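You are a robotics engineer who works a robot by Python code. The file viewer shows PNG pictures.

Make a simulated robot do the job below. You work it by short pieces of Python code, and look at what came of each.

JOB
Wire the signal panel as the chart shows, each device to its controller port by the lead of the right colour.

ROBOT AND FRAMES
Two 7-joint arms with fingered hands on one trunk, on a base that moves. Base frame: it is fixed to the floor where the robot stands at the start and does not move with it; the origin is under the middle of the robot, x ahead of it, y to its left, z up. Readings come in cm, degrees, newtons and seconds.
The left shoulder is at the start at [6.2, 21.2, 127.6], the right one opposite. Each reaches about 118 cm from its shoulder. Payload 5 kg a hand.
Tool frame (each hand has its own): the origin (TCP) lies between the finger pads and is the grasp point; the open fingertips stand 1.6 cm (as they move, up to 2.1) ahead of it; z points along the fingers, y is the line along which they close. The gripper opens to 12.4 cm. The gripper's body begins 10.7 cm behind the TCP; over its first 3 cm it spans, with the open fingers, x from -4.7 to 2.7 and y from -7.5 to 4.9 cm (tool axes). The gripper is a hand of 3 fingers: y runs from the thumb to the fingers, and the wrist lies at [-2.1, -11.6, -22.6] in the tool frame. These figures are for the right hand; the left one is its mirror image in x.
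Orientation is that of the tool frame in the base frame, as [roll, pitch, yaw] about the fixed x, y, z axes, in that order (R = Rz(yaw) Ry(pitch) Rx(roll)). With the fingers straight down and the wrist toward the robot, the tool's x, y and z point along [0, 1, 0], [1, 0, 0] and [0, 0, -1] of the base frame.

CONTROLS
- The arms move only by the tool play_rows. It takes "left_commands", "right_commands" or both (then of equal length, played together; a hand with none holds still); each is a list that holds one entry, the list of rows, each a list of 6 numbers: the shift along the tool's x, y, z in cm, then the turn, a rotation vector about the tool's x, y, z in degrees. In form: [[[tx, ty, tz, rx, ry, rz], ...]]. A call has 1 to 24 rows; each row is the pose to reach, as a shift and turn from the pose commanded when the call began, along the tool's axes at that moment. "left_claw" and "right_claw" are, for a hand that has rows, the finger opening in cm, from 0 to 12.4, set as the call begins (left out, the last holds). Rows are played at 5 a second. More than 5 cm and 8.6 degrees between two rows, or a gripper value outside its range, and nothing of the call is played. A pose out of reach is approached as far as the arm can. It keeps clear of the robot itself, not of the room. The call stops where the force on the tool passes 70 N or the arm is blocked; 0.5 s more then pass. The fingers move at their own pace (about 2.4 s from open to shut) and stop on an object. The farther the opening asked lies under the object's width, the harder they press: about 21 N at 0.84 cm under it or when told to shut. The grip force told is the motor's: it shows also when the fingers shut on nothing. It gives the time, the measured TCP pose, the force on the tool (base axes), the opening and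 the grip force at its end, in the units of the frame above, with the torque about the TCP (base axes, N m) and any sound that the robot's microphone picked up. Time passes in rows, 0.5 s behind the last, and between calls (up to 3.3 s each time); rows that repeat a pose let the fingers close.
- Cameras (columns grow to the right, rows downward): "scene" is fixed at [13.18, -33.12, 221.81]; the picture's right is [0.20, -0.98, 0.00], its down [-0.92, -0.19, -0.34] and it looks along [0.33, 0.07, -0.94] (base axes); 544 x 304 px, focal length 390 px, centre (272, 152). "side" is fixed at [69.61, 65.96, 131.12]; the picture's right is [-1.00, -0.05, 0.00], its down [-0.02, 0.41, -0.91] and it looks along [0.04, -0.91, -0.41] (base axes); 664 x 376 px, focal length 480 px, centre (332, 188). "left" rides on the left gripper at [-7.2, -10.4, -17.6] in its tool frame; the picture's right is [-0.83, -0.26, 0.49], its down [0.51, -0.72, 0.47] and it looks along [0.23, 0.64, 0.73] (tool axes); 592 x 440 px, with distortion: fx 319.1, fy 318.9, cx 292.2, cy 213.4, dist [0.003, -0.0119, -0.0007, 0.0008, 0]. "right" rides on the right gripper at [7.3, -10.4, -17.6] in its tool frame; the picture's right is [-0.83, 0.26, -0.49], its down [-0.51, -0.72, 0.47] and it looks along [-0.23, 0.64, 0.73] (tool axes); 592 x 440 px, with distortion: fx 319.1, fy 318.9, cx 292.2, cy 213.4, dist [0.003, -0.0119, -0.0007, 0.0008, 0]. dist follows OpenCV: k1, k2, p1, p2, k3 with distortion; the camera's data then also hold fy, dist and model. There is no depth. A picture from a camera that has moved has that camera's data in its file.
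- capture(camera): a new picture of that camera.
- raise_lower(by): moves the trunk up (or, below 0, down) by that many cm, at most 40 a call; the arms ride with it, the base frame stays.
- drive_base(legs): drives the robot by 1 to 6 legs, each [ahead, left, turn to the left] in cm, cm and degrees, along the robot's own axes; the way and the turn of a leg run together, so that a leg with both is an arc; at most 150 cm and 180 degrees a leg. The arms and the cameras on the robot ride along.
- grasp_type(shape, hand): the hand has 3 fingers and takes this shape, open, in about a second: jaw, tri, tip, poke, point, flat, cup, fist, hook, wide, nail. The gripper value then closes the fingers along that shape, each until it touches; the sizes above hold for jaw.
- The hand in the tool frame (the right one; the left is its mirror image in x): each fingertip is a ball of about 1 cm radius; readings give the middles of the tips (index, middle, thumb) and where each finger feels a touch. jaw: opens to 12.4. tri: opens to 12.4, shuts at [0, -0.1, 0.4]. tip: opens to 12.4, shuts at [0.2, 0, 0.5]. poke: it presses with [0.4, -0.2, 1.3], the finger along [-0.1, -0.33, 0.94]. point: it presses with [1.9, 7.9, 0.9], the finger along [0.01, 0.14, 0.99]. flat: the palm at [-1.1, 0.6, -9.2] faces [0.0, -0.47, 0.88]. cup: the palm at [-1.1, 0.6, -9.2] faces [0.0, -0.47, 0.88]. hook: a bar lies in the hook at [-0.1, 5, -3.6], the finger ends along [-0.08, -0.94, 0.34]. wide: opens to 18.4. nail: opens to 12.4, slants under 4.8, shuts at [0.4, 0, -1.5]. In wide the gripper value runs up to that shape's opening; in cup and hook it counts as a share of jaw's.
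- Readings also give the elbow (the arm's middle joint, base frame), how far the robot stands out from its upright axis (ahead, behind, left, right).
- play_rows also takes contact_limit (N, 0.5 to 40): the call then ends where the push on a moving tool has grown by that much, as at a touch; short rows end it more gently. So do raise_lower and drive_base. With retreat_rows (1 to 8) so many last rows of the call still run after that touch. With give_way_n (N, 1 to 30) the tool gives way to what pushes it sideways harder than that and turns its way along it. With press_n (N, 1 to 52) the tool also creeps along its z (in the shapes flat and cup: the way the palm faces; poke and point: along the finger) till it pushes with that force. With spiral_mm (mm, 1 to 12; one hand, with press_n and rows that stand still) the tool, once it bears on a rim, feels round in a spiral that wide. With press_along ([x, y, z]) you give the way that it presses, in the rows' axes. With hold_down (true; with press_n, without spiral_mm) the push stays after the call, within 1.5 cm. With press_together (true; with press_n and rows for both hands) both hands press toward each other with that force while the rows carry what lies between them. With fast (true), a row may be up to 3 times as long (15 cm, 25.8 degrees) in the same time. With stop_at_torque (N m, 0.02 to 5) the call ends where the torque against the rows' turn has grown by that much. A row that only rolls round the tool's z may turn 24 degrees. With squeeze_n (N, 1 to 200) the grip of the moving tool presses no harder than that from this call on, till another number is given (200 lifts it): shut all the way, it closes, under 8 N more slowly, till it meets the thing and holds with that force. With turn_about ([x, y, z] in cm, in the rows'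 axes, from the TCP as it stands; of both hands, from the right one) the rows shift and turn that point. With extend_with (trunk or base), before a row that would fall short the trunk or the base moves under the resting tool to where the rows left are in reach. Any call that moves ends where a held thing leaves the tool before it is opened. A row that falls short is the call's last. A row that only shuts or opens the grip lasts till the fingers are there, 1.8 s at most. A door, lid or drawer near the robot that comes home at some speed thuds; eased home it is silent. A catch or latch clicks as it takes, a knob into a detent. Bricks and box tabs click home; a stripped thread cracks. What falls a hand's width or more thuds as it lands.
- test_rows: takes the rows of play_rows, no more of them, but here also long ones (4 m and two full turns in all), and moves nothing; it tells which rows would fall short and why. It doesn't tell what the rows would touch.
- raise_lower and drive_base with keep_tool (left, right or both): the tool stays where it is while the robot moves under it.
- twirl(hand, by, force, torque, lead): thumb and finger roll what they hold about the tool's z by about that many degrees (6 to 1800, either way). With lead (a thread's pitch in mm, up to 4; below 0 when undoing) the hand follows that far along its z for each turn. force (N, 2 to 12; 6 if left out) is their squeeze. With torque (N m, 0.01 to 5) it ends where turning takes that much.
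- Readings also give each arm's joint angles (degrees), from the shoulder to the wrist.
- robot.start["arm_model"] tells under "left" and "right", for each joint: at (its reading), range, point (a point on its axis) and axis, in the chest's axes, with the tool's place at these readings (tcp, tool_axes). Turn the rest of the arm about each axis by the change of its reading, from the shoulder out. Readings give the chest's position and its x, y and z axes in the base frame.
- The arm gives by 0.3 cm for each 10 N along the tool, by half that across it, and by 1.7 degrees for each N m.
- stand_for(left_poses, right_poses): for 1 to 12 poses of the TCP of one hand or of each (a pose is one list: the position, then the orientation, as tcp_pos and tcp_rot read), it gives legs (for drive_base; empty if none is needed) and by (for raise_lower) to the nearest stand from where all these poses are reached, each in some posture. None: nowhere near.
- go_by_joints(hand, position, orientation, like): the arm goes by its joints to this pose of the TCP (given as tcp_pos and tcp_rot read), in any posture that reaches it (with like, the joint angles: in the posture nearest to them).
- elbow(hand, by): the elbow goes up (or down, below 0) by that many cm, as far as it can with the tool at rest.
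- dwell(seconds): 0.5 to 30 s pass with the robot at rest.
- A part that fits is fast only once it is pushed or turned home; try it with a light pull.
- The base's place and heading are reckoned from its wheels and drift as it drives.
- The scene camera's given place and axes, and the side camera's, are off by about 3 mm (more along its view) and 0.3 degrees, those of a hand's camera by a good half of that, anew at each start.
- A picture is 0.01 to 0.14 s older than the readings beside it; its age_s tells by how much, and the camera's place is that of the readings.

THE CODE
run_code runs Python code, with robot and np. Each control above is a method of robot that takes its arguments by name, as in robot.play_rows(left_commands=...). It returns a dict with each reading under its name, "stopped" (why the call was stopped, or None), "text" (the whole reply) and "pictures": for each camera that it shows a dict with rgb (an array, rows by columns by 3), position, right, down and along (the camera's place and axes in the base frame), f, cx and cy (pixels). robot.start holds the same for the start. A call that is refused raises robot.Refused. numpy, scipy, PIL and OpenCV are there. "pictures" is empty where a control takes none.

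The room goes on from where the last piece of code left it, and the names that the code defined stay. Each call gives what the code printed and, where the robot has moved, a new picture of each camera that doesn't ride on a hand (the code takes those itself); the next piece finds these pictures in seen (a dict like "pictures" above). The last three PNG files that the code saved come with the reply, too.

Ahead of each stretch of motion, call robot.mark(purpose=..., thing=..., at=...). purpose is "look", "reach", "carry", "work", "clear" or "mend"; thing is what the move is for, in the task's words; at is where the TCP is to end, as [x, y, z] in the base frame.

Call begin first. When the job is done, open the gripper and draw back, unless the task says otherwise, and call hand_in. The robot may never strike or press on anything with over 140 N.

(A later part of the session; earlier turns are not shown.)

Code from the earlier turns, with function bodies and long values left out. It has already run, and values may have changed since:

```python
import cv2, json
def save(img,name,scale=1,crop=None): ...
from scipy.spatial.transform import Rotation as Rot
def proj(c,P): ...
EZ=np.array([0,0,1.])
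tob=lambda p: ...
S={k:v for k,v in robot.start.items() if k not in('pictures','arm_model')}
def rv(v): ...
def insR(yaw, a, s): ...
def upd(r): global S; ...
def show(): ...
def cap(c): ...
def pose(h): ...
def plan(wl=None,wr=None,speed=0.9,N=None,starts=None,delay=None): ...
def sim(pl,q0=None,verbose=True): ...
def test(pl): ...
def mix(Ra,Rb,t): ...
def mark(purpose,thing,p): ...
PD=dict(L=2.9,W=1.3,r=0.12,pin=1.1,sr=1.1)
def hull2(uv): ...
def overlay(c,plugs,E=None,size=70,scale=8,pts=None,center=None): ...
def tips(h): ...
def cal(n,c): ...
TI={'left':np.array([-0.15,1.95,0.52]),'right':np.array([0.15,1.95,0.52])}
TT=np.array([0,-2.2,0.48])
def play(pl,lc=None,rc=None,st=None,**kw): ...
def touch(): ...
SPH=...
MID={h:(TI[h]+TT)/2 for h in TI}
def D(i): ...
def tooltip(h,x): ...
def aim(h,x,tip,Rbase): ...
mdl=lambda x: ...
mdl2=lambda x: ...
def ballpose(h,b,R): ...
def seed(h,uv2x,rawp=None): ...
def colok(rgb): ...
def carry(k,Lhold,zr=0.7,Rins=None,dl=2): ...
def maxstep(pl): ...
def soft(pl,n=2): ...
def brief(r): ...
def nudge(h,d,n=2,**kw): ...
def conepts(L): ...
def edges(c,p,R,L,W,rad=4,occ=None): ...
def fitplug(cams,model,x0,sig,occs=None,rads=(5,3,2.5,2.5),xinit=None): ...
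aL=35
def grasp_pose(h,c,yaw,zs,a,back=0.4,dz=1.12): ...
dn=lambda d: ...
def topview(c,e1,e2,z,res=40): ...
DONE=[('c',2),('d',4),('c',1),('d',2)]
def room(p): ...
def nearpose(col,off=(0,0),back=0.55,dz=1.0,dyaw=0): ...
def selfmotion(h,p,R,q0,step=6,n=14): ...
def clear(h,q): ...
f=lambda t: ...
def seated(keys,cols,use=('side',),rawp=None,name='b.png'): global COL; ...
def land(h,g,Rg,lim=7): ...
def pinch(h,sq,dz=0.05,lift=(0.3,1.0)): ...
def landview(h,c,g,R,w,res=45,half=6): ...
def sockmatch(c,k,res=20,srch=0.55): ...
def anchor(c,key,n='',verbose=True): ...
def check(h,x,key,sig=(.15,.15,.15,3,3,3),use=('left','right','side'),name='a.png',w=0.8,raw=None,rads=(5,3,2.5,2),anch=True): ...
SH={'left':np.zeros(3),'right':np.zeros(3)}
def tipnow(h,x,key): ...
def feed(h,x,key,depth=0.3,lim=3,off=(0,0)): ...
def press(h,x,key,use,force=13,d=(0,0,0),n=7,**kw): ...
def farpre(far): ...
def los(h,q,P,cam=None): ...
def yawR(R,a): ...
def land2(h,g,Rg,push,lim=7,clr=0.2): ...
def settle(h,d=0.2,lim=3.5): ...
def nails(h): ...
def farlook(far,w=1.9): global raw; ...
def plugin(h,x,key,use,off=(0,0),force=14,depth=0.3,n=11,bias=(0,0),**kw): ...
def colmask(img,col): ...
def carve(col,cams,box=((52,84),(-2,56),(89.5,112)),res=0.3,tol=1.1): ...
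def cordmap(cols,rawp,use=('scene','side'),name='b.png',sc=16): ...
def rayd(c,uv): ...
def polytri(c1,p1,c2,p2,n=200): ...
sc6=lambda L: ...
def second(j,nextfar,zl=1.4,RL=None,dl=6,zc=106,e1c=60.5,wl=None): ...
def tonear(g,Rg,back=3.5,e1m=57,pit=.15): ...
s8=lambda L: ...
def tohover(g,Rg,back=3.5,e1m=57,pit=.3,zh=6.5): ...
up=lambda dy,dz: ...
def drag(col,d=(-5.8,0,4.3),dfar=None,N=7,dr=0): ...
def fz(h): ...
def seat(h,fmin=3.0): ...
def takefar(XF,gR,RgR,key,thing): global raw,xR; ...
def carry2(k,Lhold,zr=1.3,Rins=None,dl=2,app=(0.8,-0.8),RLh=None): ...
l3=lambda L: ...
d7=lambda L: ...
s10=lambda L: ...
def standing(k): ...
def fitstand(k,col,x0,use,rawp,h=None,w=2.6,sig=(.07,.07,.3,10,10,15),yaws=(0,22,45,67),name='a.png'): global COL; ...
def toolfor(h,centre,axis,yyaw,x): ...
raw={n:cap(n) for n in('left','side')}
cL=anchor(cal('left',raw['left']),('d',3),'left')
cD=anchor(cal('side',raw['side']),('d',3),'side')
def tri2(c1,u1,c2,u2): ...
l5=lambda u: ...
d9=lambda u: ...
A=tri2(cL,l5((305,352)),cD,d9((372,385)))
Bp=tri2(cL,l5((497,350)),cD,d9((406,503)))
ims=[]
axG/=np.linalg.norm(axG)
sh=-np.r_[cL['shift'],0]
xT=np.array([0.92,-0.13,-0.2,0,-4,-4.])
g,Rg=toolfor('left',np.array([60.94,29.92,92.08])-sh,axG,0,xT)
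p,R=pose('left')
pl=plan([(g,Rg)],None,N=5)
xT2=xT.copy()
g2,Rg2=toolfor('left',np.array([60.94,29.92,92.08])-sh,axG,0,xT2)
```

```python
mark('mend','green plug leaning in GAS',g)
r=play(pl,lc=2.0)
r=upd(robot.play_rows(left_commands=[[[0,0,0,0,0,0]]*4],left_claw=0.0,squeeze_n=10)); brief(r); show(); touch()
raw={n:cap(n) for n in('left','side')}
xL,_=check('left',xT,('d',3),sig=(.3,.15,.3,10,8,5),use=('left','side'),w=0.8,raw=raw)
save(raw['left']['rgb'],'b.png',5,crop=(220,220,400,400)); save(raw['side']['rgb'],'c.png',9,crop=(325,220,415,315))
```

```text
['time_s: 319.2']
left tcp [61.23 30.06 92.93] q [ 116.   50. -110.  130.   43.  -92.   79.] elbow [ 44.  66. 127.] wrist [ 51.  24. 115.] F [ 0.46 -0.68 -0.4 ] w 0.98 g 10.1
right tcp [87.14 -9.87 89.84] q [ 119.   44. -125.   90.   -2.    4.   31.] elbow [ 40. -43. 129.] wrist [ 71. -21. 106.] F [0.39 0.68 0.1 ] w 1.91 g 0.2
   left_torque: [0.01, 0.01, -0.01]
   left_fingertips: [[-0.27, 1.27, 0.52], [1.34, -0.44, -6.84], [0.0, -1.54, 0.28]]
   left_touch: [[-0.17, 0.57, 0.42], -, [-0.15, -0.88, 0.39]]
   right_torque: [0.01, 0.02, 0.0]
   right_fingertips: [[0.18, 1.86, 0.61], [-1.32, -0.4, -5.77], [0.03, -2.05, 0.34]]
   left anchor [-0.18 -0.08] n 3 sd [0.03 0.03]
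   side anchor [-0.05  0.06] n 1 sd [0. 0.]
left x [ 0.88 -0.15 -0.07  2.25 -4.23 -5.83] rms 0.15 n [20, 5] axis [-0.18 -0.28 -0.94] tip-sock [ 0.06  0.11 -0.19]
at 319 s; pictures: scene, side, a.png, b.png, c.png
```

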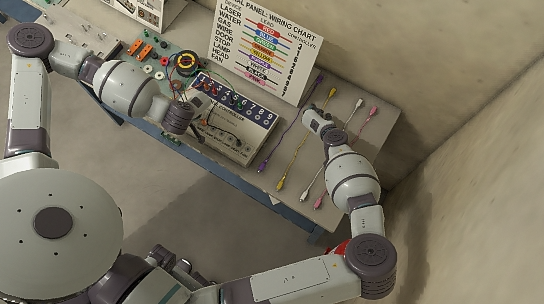

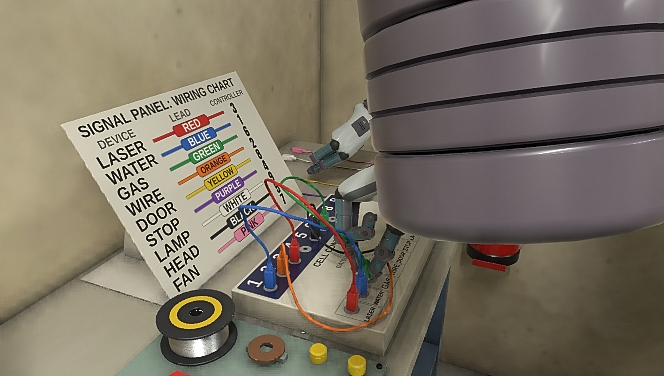

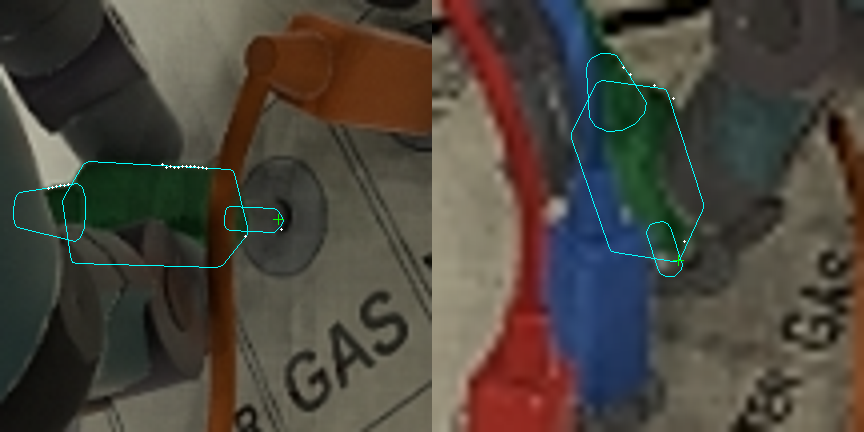

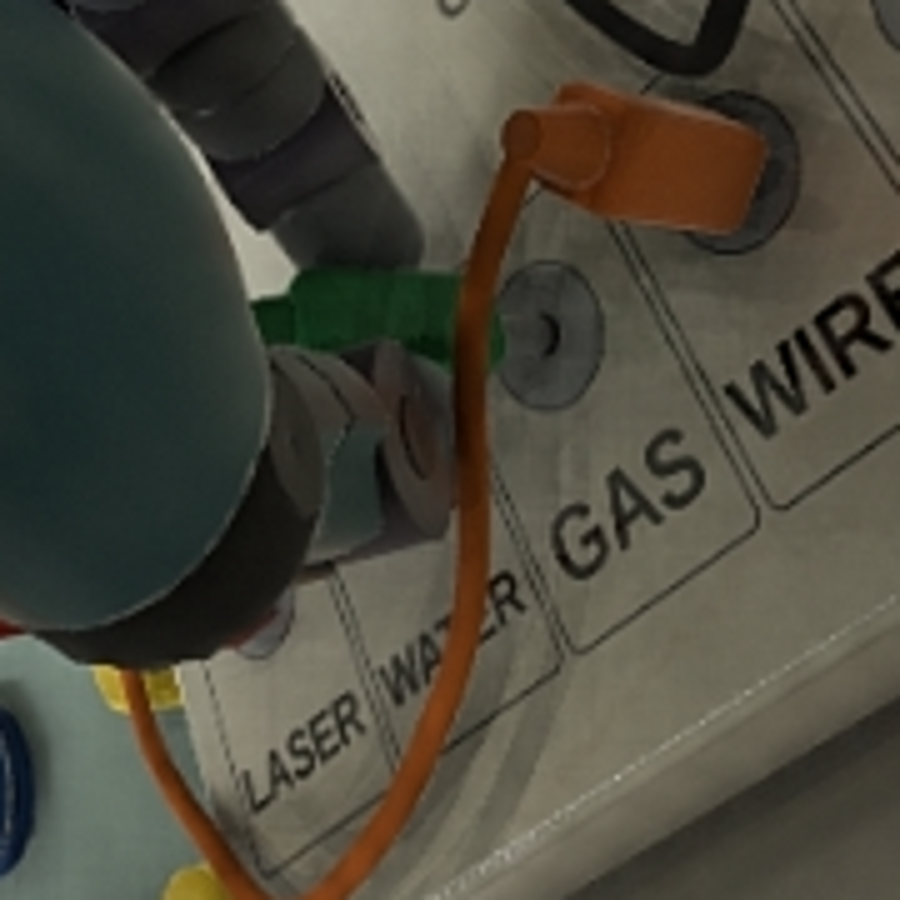

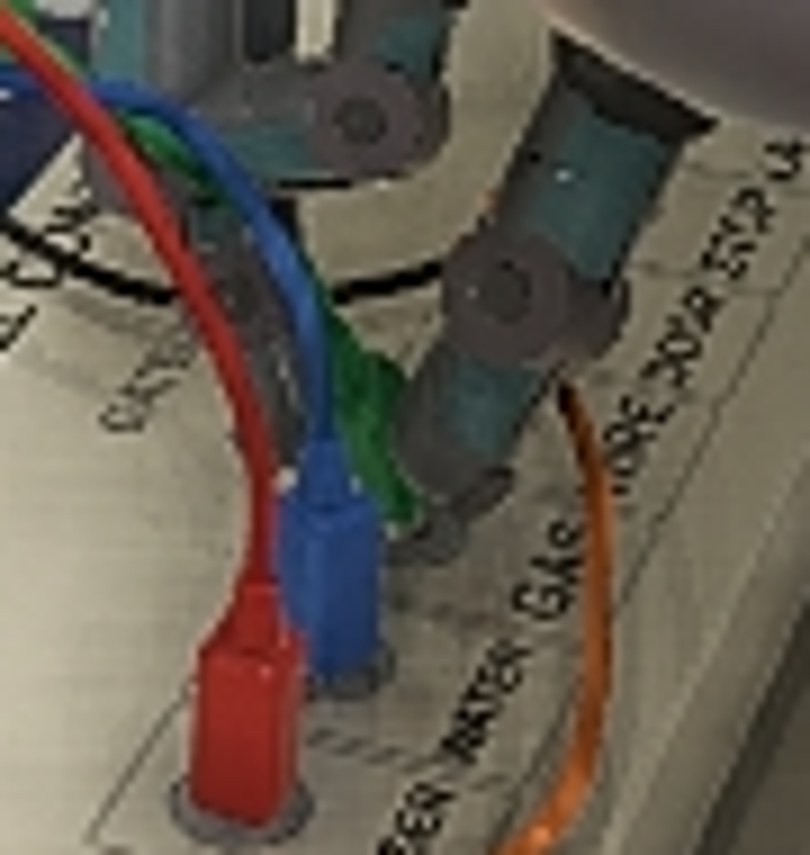

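```python
xL=np.array([0.9,-0.14,-0.12,2,-4.2,-5.5]); p,R=pose('left'); t,ax=tooltip('left',xL); tip0=p+R@t; print(tip0+SH['left']-D(3))
g,Rg=aim('left',xL,tip0+[-0.04,-0.06,0.0],yawR(R,-12)); rows=[]
for s in(0.12,0.35,0.65,0.88,1,1):
    Rs=mix(R,Rg,s); rows.append((tip0+np.array([-0.04,-0.06,0])*s-Rs@t,Rs))
sim({'left':rows}); test({'left':rows})
mark('mend','green plug upright in GAS',g)
r=play({'left':rows},contact_limit=6); show(); touch()
xL,raw=check('left',xL,('d',3),sig=(.2,.12,.2,8,6,5),use=('left','side'),w=0.8)
save(raw['left']['rgb'],'b.png',5,crop=(220,220,400,400)); save(raw['side']['rgb'],'c.png',9,crop=(325,220,415,315))
```

```text
[ 0.08  0.15 -0.22]
rows 6 {('left', 'plugs'): (4.3, 'hand', 1)}
  left [ 116.   43. -119.  135.   25. -103.   77.] elbow [ 48.  61. 127.]
every row is in reach
left tcp [60.44 28.85 93.04] q [ 118.   43. -119.  136.   26. -103.   77.] elbow [ 48.  61. 127.] wrist [ 45.  20. 111.] F [-0.07  0.19  0.2 ] w 0.91 g 10.1
right tcp [87.14 -9.87 89.84] q [ 121.   44. -126.   91.   -2.    3.   31.] elbow [ 40. -43. 129.] wrist [ 71. -21. 106.] F [ 0.14  0.48 -0.4 ] w 1.91 g 0.0
   left_torque: [-0.01, -0.06, 0.01]
   left_fingertips: [[-0.34, 1.2, 0.55], [1.27, -0.25, -7.13], [0.12, -1.56, 0.31]]
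   left_touch: [[-0.17, 0.71, 0.49], -, [0.07, -0.7, 0.27]]
   right_torque: [-0.03, -0.01, 0.01]
   right_fingertips: [[0.18, 1.86, 0.61], [-1.32, -0.4, -5.77], [0.03, -2.05, 0.34]]
   left anchor [0.02 0.01] n 2 sd [0.   0.01]
   side anchor [-0.06  0.05] n 1 sd [0. 0.]
left x [ 0.72  0.16 -0.41  7.31 -0.21 -5.81] rms 0.19 n [43, 15] axis [ 0.01  0.06 -1.  ] tip-sock [ 0.07  0.13 -0.02]
at 321 s; pictures: scene, side, a.png, b.png, c.png
```

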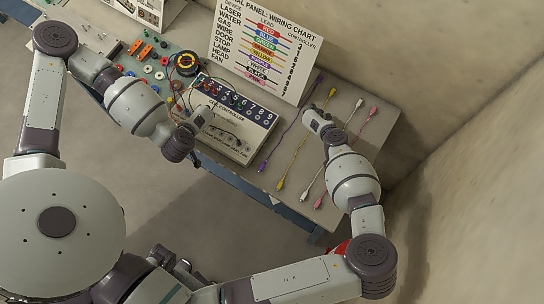

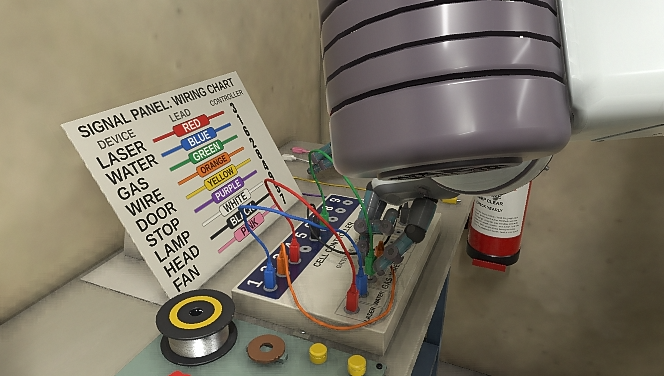

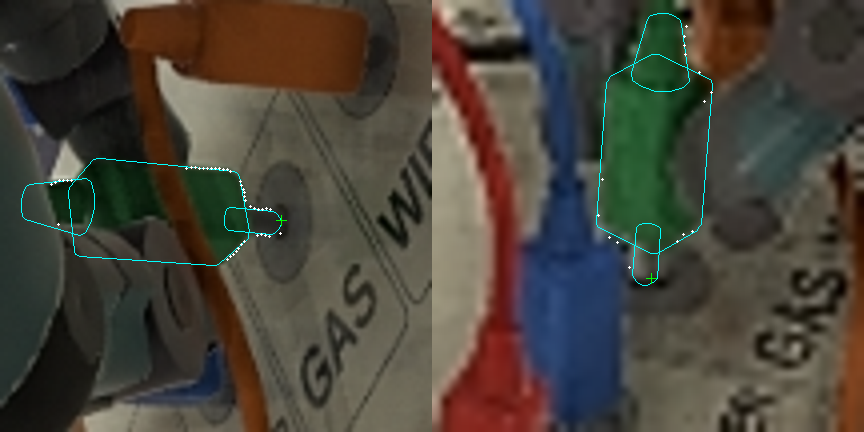

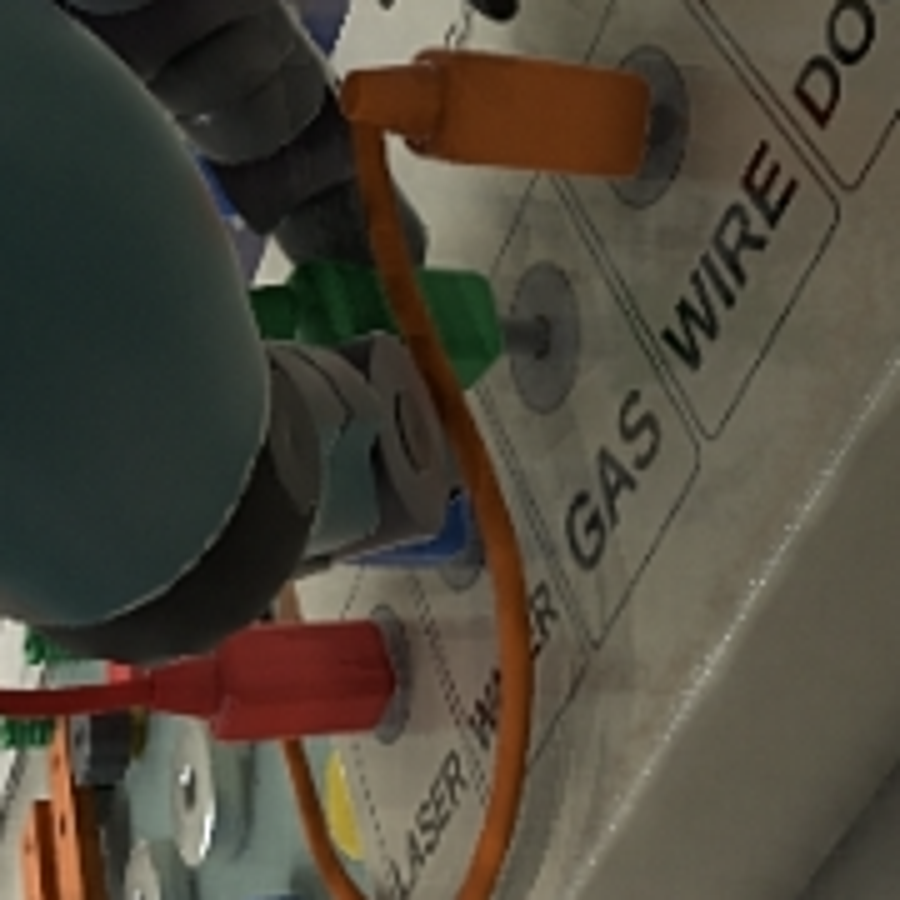

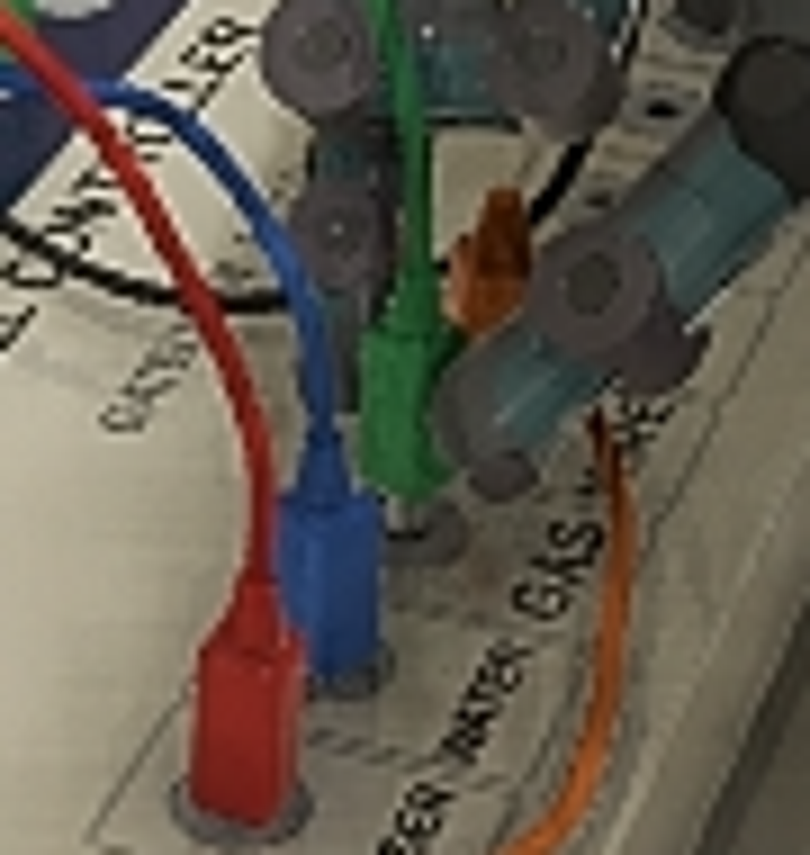

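```python
p,R=pose('left'); g,Rg=aim('left',xL,D(3)-SH['left']+[0,0,-0.3],R)
mark('work','green plug into GAS',g-[0,0,0.7])
r=play({'left':[(g+[0,0,0.33],Rg),(g+[0,0,0.15],Rg),(g,Rg)]},contact_limit=3); print(tipnow('left',xL,('d',3)),tob(S['left_wrist_force']))
xL,raw=check('left',xL,('d',3),sig=(.2,.12,.2,5,5,5),use=('left','side'),w=0.8,name='b.png')
e,ax=tipnow('left',xL,('d',3))
if np.linalg.norm(e[:2])<0.2 and e[2]<-0.05 and ax[2]<-0.996:
    d=np.clip(ax[:2]*1.5-e[:2]*0.7,-.15,.15)
    xL,ok=press('left',xL,('d',3),('left','side'),14,d=(d[0],d[1],-0.2),n=11,squeeze_n=18); print(ok); touch()
```

```text
(array([ 0.13, -0.09, -0.11]), array([-0.  ,  0.01, -1.  ])) [0.62 0.33 1.5 ]
   left anchor [ 0.05 -0.1 ] n 2 sd [0.01 0.  ]
   side anchor [-0.06  0.06] n 1 sd [0. 0.]
left x [ 0.81  0.08 -0.38  7.4   2.91 -5.09] rms 0.15 n [36, 30] axis [ 0.02  0.05 -1.  ] tip-sock [ 0.09  0.12 -0.21]
['time_s: 324.6']
tcp [60.42 28.93 92.24] F [ 1.33 -1.01 13.  ] g 17.6 tilt [-4.77 -4.2  76.59]
   left anchor [-0.3  -0.02] n 2 sd [0.01 0.02]
   side anchor [-0.06  0.06] n 1 sd [0. 0.]
left x [ 0.52  0.08 -0.27  7.72  2.96 -4.99] rms 0.22 n [25, 9] axis [ 0.03  0.06 -1.  ] tip-sock [ 0.28  0.06 -0.66]
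False
   left_torque: [-0.03, -0.1, -0.03]
   left_fingertips: [[-0.29, 1.28, 0.54], [1.27, -0.25, -7.13], [0.28, -1.26, 0.1]]
   left_touch: [[-0.19, 0.76, 0.44], -, [0.19, -0.52, 0.32]]
   right_torque: [0.03, 0.02, 0.03]
   right_fingertips: [[0.18, 1.86, 0.61], [-1.32, -0.4, -5.77], [0.03, -2.05, 0.34]]
at 325 s; pictures: scene, side, b.png, a.png
```

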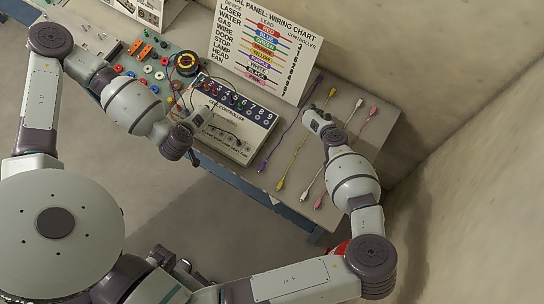

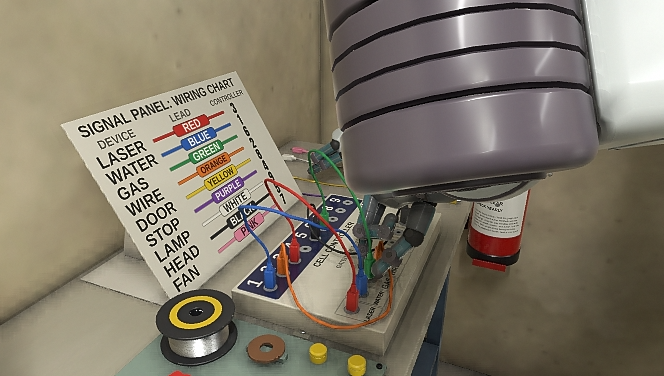

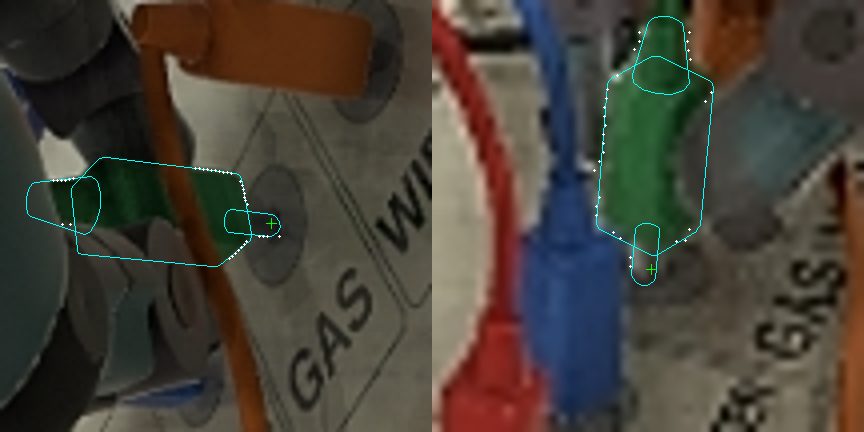

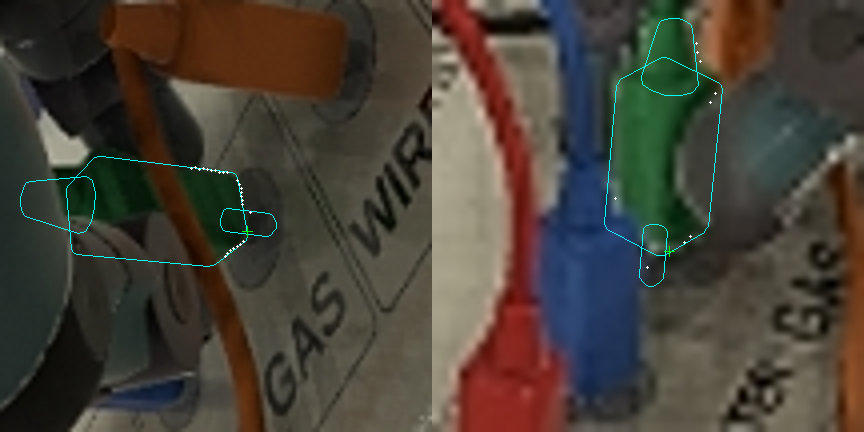

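```python
def twist(h,rotv,d=(0,0,0),force=14,n=8,**kw):
    p,R=pose(h); rows=[]
    for i in range(n):
        s=min(1,(i+1)/3); Q=rv(np.array(rotv,float)*s); m=R@MID[h]; dp=m-Q@m+np.array(d,float)*s
        rows.append([float(v) for v in np.r_[R.T@dp,R.T@(np.array(rotv,float)*s)]])
    r=upd(robot.play_rows(**{h+'_commands':[rows]},press_n=force,press_along=[float(v) for v in R.T@(-EZ)],**kw)); brief(r)
    print('tcp',pose(h)[0],'F',tob(S[h+'_wrist_force']),'T',tob(S[h+'_torque']),'g',S[h+'_finger_force'],S[h+'_fingertips'],S.get(h+'_touch')); return r
r=twist('left',(0,-8,0),d=(-0.05,0,-0.1),force=14,n=8,squeeze_n=17)
xL[5]-=6
xL,raw=check('left',xL,('d',3),sig=(.2,.15,.2,5,5,6),use=('left','side'),w=0.8)
```

```text
['time_s: 326.4', 'heard: snap']
tcp [60.35 28.71 91.89] F [-0.2   0.25 12.3 ] T [-0.01 -0.04  0.02] g 16.7 [[-0.29, 1.28, 0.54], [1.27, -0.25, -7.13], [0.39, -1.23, 0.2]] [[-0.09, 0.81, 0.5], None, [0.21, -0.49, 0.3]]
   left anchor [-0.09 -0.08] n 3 sd [0.06 0.03]
   side anchor [-0.05  0.05] n 1 sd [0. 0.]
left x [  0.58   0.15  -0.51   8.19   2.83 -11.19] rms 0.27 n [29, 16] axis [ 0.07  0.09 -0.99] tip-sock [ 0.29  0.19 -1.  ]
at 327 s; pictures: scene, side, a.png
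```

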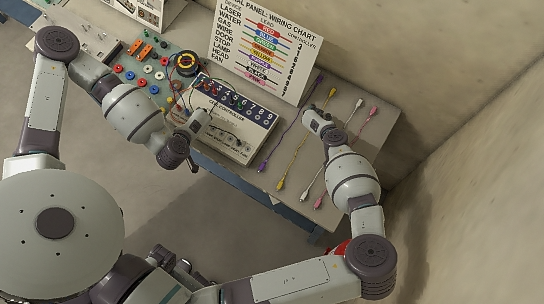

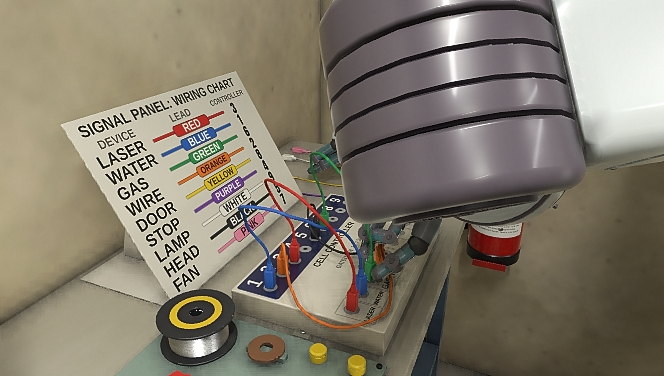

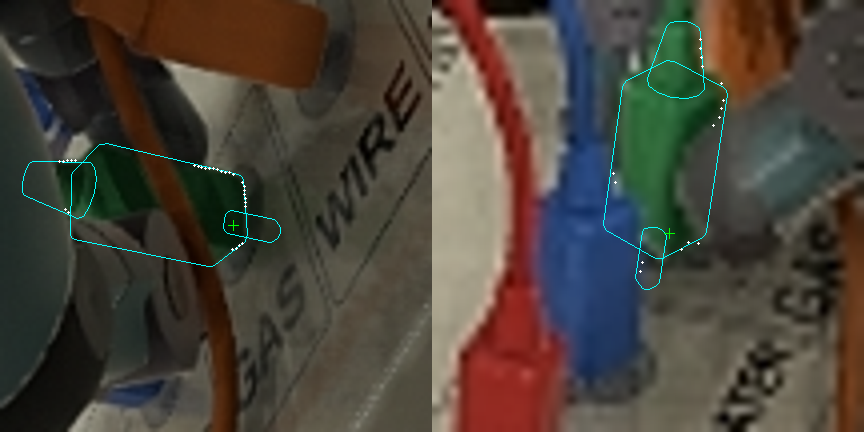

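```python
DONE.append(('d',3))
p,R=pose('left'); RO_=insR(-15,aL,-1); hov=ballpose('left',D(4)+[0,0,7.0],RO_)
pl=soft(plan([(p+[0,0,0.6],R),(p+[0,-0.6,3.2],mix(R,RO_,.6)),(hov[0]+[0,1.0,0.1],RO_),hov],None,speed=0.6,delay={'left':2})); sim(pl); test(pl)
mark('mend','orange plug raised in WIRE',hov[0])
r=play(pl,lc=1.9); show()
raw={n:cap(n) for n in('left','side')}
XO,pO,RO=fitstand(('d',4),'orange',[0,0,0.15,0,0,0],('left','side'),raw,'left',w=1.9,name='a.png',yaws=(10,35,60),sig=(.05,.05,.3,4,4,15))
XG,pG,RG=fitstand(('d',3),'green',[0,0,0.1,0,0,0],('left','side'),raw,'left',w=1.9,name='b.png',yaws=(-25,0,25),sig=(.05,.05,.3,4,4,15))
save(np.hstack([cv2.resize(raw['left']['rgb'][240:440,270:470],(600,600),interpolation=cv2.INTER_CUBIC),cv2.resize(raw['side']['rgb'][220:320,325:425],(600,600),interpolation=cv2.INTER_CUBIC)]),'c.png')
```

```text
rows 9 {('left', 'box'): (5.5, 'hand', 0), ('left', 'plugs'): (3.6, 'hand', 1)}
  left [ 121.   42. -112.  134.   39. -100.   72.] elbow [ 48.  60. 130.]
every row is in reach
left tcp [60.75 25.46 96.94] q [ 120.   42. -112.  134.   38. -100.   72.] elbow [ 49.  60. 130.] wrist [ 47.  18. 117.] F [-0.37  0.72 -0.1 ] w 2.12 g 0.0
right tcp [87.08 -9.81 89.79] q [ 120.   44. -126.   91.   -2.    4.   31.] elbow [ 40. -43. 129.] wrist [ 71. -21. 106.] F [-0.32 -0.01 -0.1 ] w 1.91 g 0.1
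   [-0.   -0.07  0.17 -0.99  0.89 10.59] 0.36 [59, 20]
   [-0.02  0.01  0.32  2.39 -3.05 37.88] 0.28 [80, 32]
   [-0.15  0.02  0.37  1.41  0.55 51.07] 0.37 [79, 35]
('d', 4) orange gap 0.32 axis [ 0.05  0.04 -1.  ] y-yaw 127.9 centre [60.57 25.39 91.7 ]
   [  0.01   0.     0.06  -0.21  -0.69 -25.43] 0.19 [49, 34]
   [-0.06  0.05 -0.01 -0.17  0.15 -1.5 ] 0.31 [36, 31]
   [ 0.06 -0.03  0.08  1.86 -1.1  52.18] 0.17 [46, 39]
('d', 3) green gap 0.08 axis [ 0.02  0.03 -1.  ] y-yaw 142.2 centre [60.74 29.17 91.47]
at 330 s; pictures: scene, side, a.png, b.png, c.png
```

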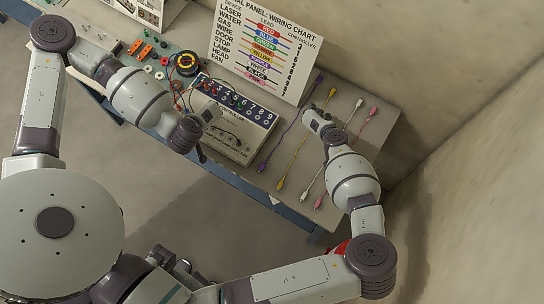

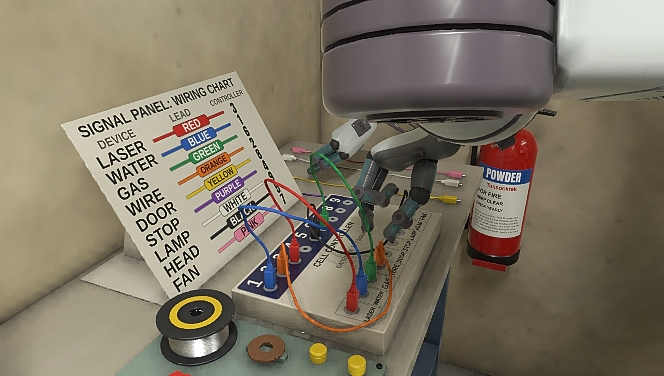

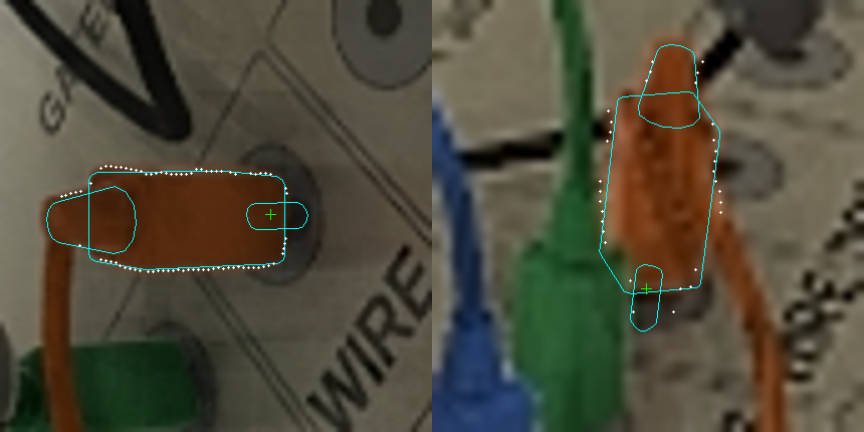

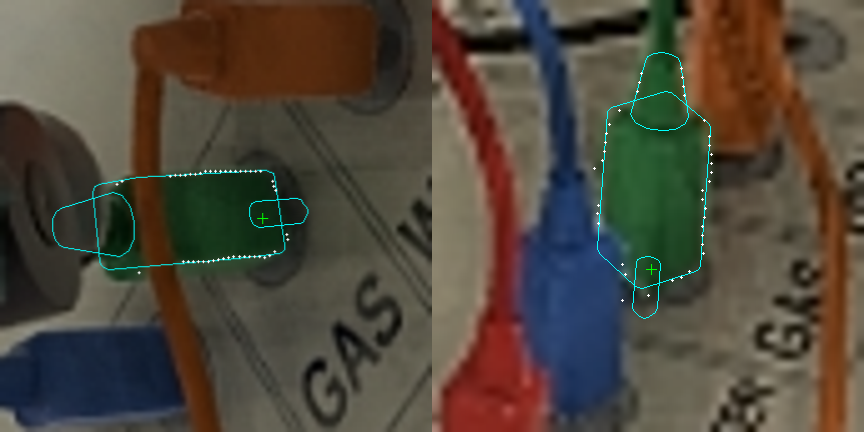

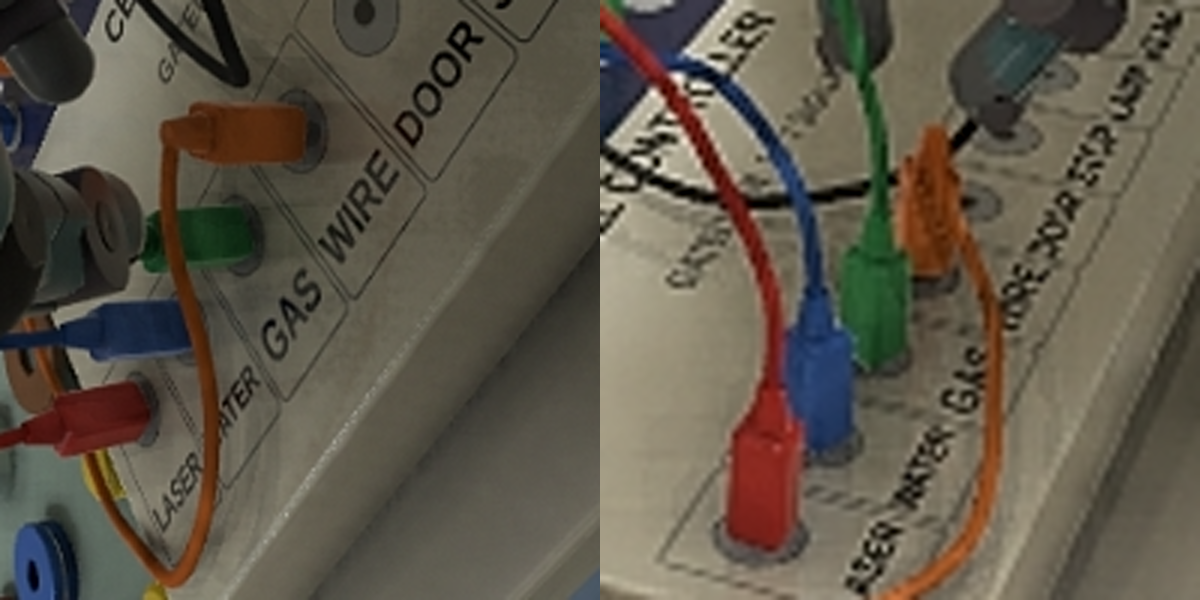

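```python
c_=anchor(cal('left',raw['left']),('d',4),'left'); sh=-np.r_[c_.get('shift',[0,0]),0]
knob=pO-RO[:,0]*(PD['L']/2+1.0); print(knob,sh)
def fingerpress(h,knob,Rp,force=13,n=7,bias=0.1):
    ti=np.array(S[h+'_fingertips'][0]); tgt=knob+np.r_[Rp[:2,1]*bias,0]
    rows=[(tgt+[0,0,z]-Rp@ti,Rp) for z in(1.9,1.5,1.25,1.05,0.85)]; p,R=pose(h)
    pl=plan([rows[0]],None,speed=0.5) if h=='left' else plan(None,[rows[0]],speed=0.5)
    pl[h]+=rows[1:]; r=play(pl,contact_limit=2.5); print('ball-knob',tips(h)[0]-knob,'F',tob(S[h+'_wrist_force']),S.get(h+'_touch')); return r
Rp=rv([0,-8,0])@insR(-15,30,-1)
mark('mend','orange plug pressed back into WIRE',knob+[0,0,1.2]-Rp@np.array(S['left_fingertips'][0]))
r=fingerpress('left',knob-sh,Rp)
raw={n:cap(n) for n in('left','side')}
save(np.hstack([cv2.resize(raw['left']['rgb'][200:400,240:440],(600,600),interpolation=cv2.INTER_CUBIC),cv2.resize(raw['side']['rgb'][210:290,340:420],(600,600),interpolation=cv2.INTER_CUBIC)]),'c.png')
```

```text
left anchor [-0.03  0.02] n 4 sd [0.   0.01]
[60.44 25.29 94.11] [ 0.03 -0.02 -0.  ]
NOTE stopped in row 8 (left hand): the force on the tool changed by as much as was asked; the commanded pose now lies on the row's line, as far along as the tool got ["stopped in row 8 (left hand): the force on the tool changed by as much as was asked; the commanded pose now lies on the row's line, as far along as the tool got"]
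ball-knob [ 0.18 -0.15  1.15] F [ 0.36 -0.4   1.2 ] [[-0.59, 1.79, 1.3], None, None]
at 333 s; pictures: scene, side, c.png
```

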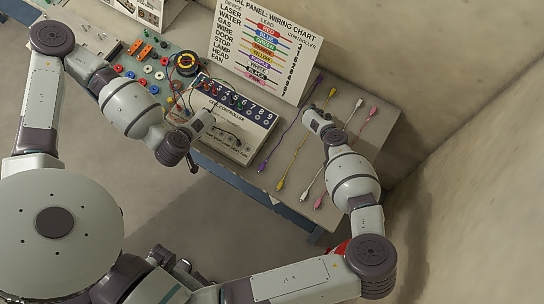

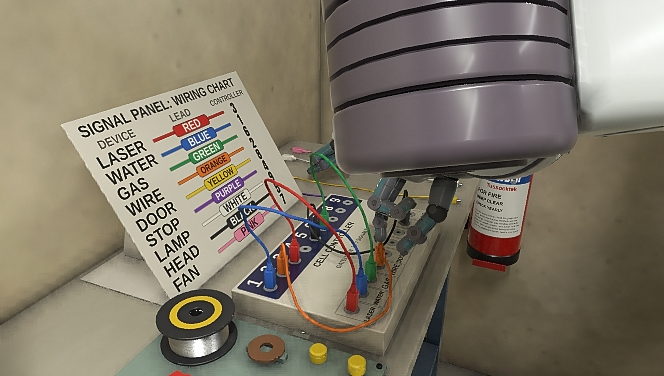

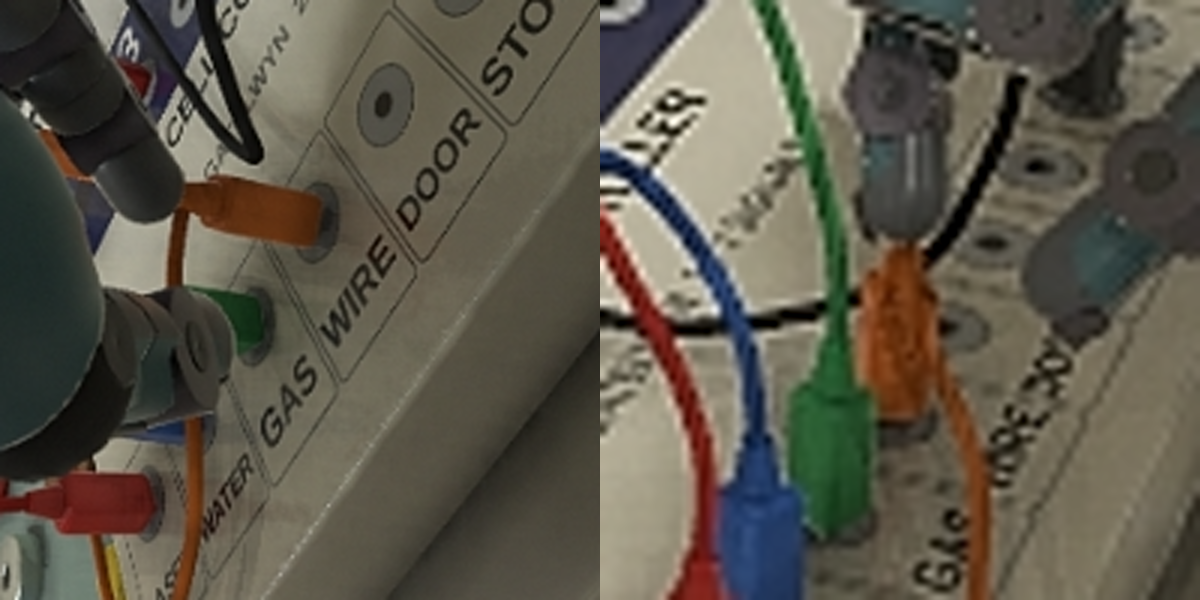

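```python
p,R=pose('left'); print(R@(np.array(S['left_touch'][0])-np.array(S['left_fingertips'][0])))
r=nudge('left',(0.08,0.12,-0.15),7,press_n=13); touch()
raw={n:cap(n) for n in('left','side')}
XO,pO,RO=fitstand(('d',4),'orange',[0,0,0.15,0,0,0],('left','side'),raw,'left',w=1.9,name='a.png',yaws=(35,),sig=(.05,.05,.3,4,4,15))
```

```text
[ 0.01  0.05 -0.95]
['time_s: 334.6']
tcp [58.66 25.68 94.98] F [ 0.23  2.   11.9 ] g 0.0 tilt [-8.93 -3.17 74.58]
   left_torque: [-0.12, -0.22, 0.05]
   left_fingertips: [[-0.22, 1.97, 0.49], [1.33, -0.38, -5.7], [0.0, -2.12, 0.34]]
   left_touch: [[-0.54, 1.95, 1.1], -, -]
   right_torque: [-0.02, 0.02, 0.0]
   right_fingertips: [[0.18, 1.86, 0.61], [-1.32, -0.4, -5.77], [0.03, -2.05, 0.34]]
   [-0.05 -0.01  0.1   0.95  1.55 40.75] 0.25 [86, 35]
('d', 4) orange gap 0.1 axis [-0.03  0.02 -1.  ] y-yaw 130.7 centre [60.67 25.42 91.49]
at 335 s; pictures: scene, side, a.png
```

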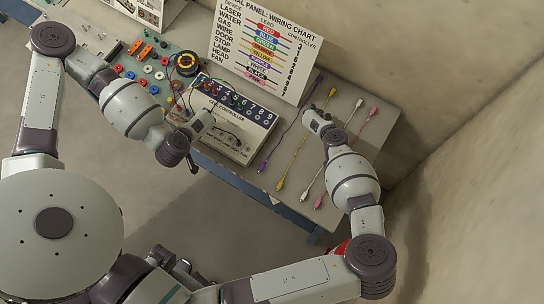

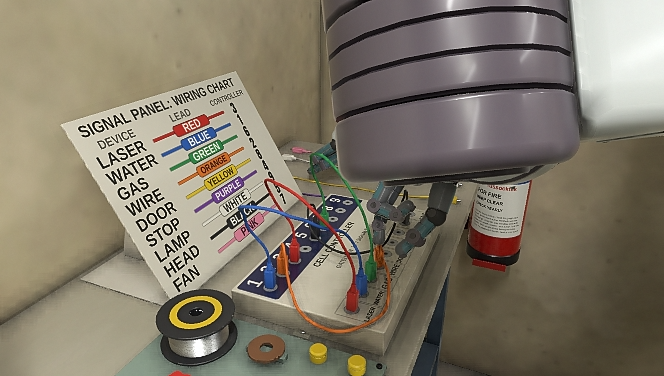

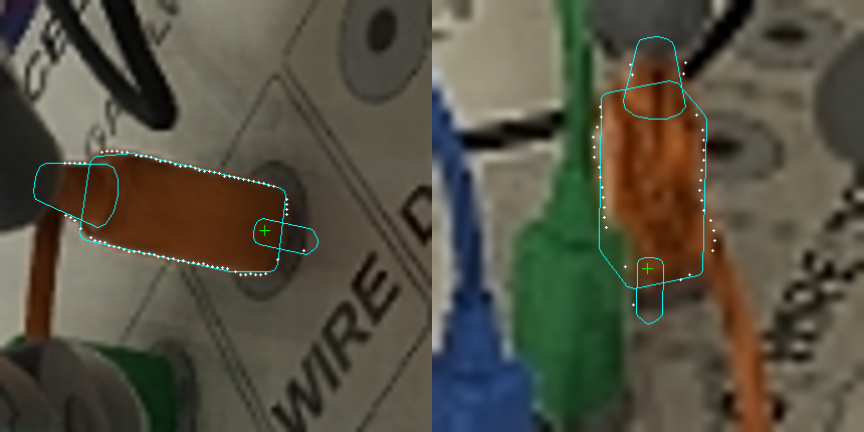

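```python
r=nudge('left',(-0.03,-0.04,-0.15),5,press_n=19); touch()
raw={n:cap(n) for n in('left','side')}
XO,pO,RO=fitstand(('d',4),'orange',[0,0,0.1,0,0,0],('left','side'),raw,'left',w=1.9,name='a.png',yaws=(40,),sig=(.05,.05,.3,4,4,15))
```

```text
['time_s: 335.8']
tcp [58.62 25.65 94.93] F [ 1.29  1.43 20.1 ] g 0.0 tilt [-9.27 -3.34 74.55]
   left_torque: [-0.2, -0.34, 0.03]
   left_fingertips: [[-0.22, 1.97, 0.49], [1.33, -0.38, -5.7], [0.0, -2.12, 0.34]]
   left_touch: [[-0.53, 1.95, 1.11], -, -]
   right_torque: [0.04, 0.01, 0.02]
   right_fingertips: [[0.18, 1.86, 0.61], [-1.32, -0.4, -5.77], [0.03, -2.05, 0.34]]
   [-0.03  0.01  0.07  1.76  1.47 39.97] 0.2 [84, 32]
('d', 4) orange gap 0.07 axis [-0.03  0.03 -1.  ] y-yaw 130.0 centre [60.68 25.41 91.46]
at 336 s; pictures: scene, side, a.png
```

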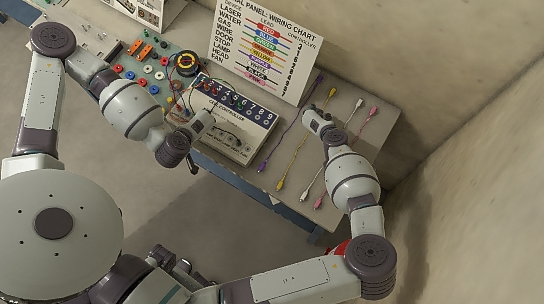

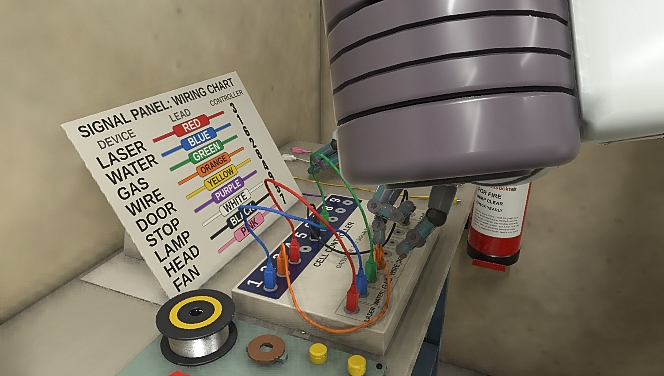

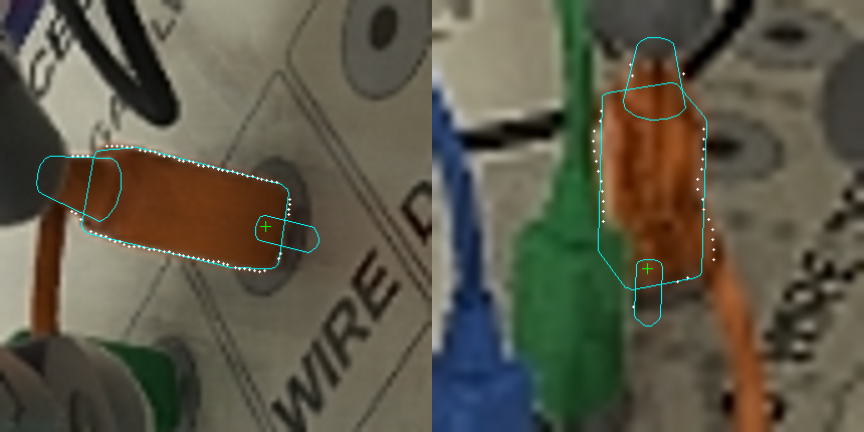

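```python
cD=cal('side',raw['side']); cL=cal('left',raw['left']); p,R=pose('left'); dy=(2.0-2.2)/2; t=TT-[0,dy,0]
mod=[(t,0.98),(t+[0,-1.2,-1.8],1.2),(t+[0,-2.6,-5],1.3),(np.array([0,-3.8,-6.5]),1.6),(np.array([0,-3.2,-10]),2.1)]
def draw(c,mod,x0,y0,n,k):
    im=cv2.resize(c['rgb'][y0:y0+n,x0:x0+n],(n*k,n*k),interpolation=cv2.INTER_CUBIC)
    for a,r_ in mod: cv2.polylines(im,[((hull2(proj(c,p+R@a+SPH*r_))-[x0,y0])*k).round().astype(np.int32)],True,(255,255,0),1)
    return im
save(np.hstack([draw(cD,mod,360,160,100,6),draw(cL,mod,60,140,300,2)]),'a.png')
```

```text
at 336 s; pictures: a.png
```

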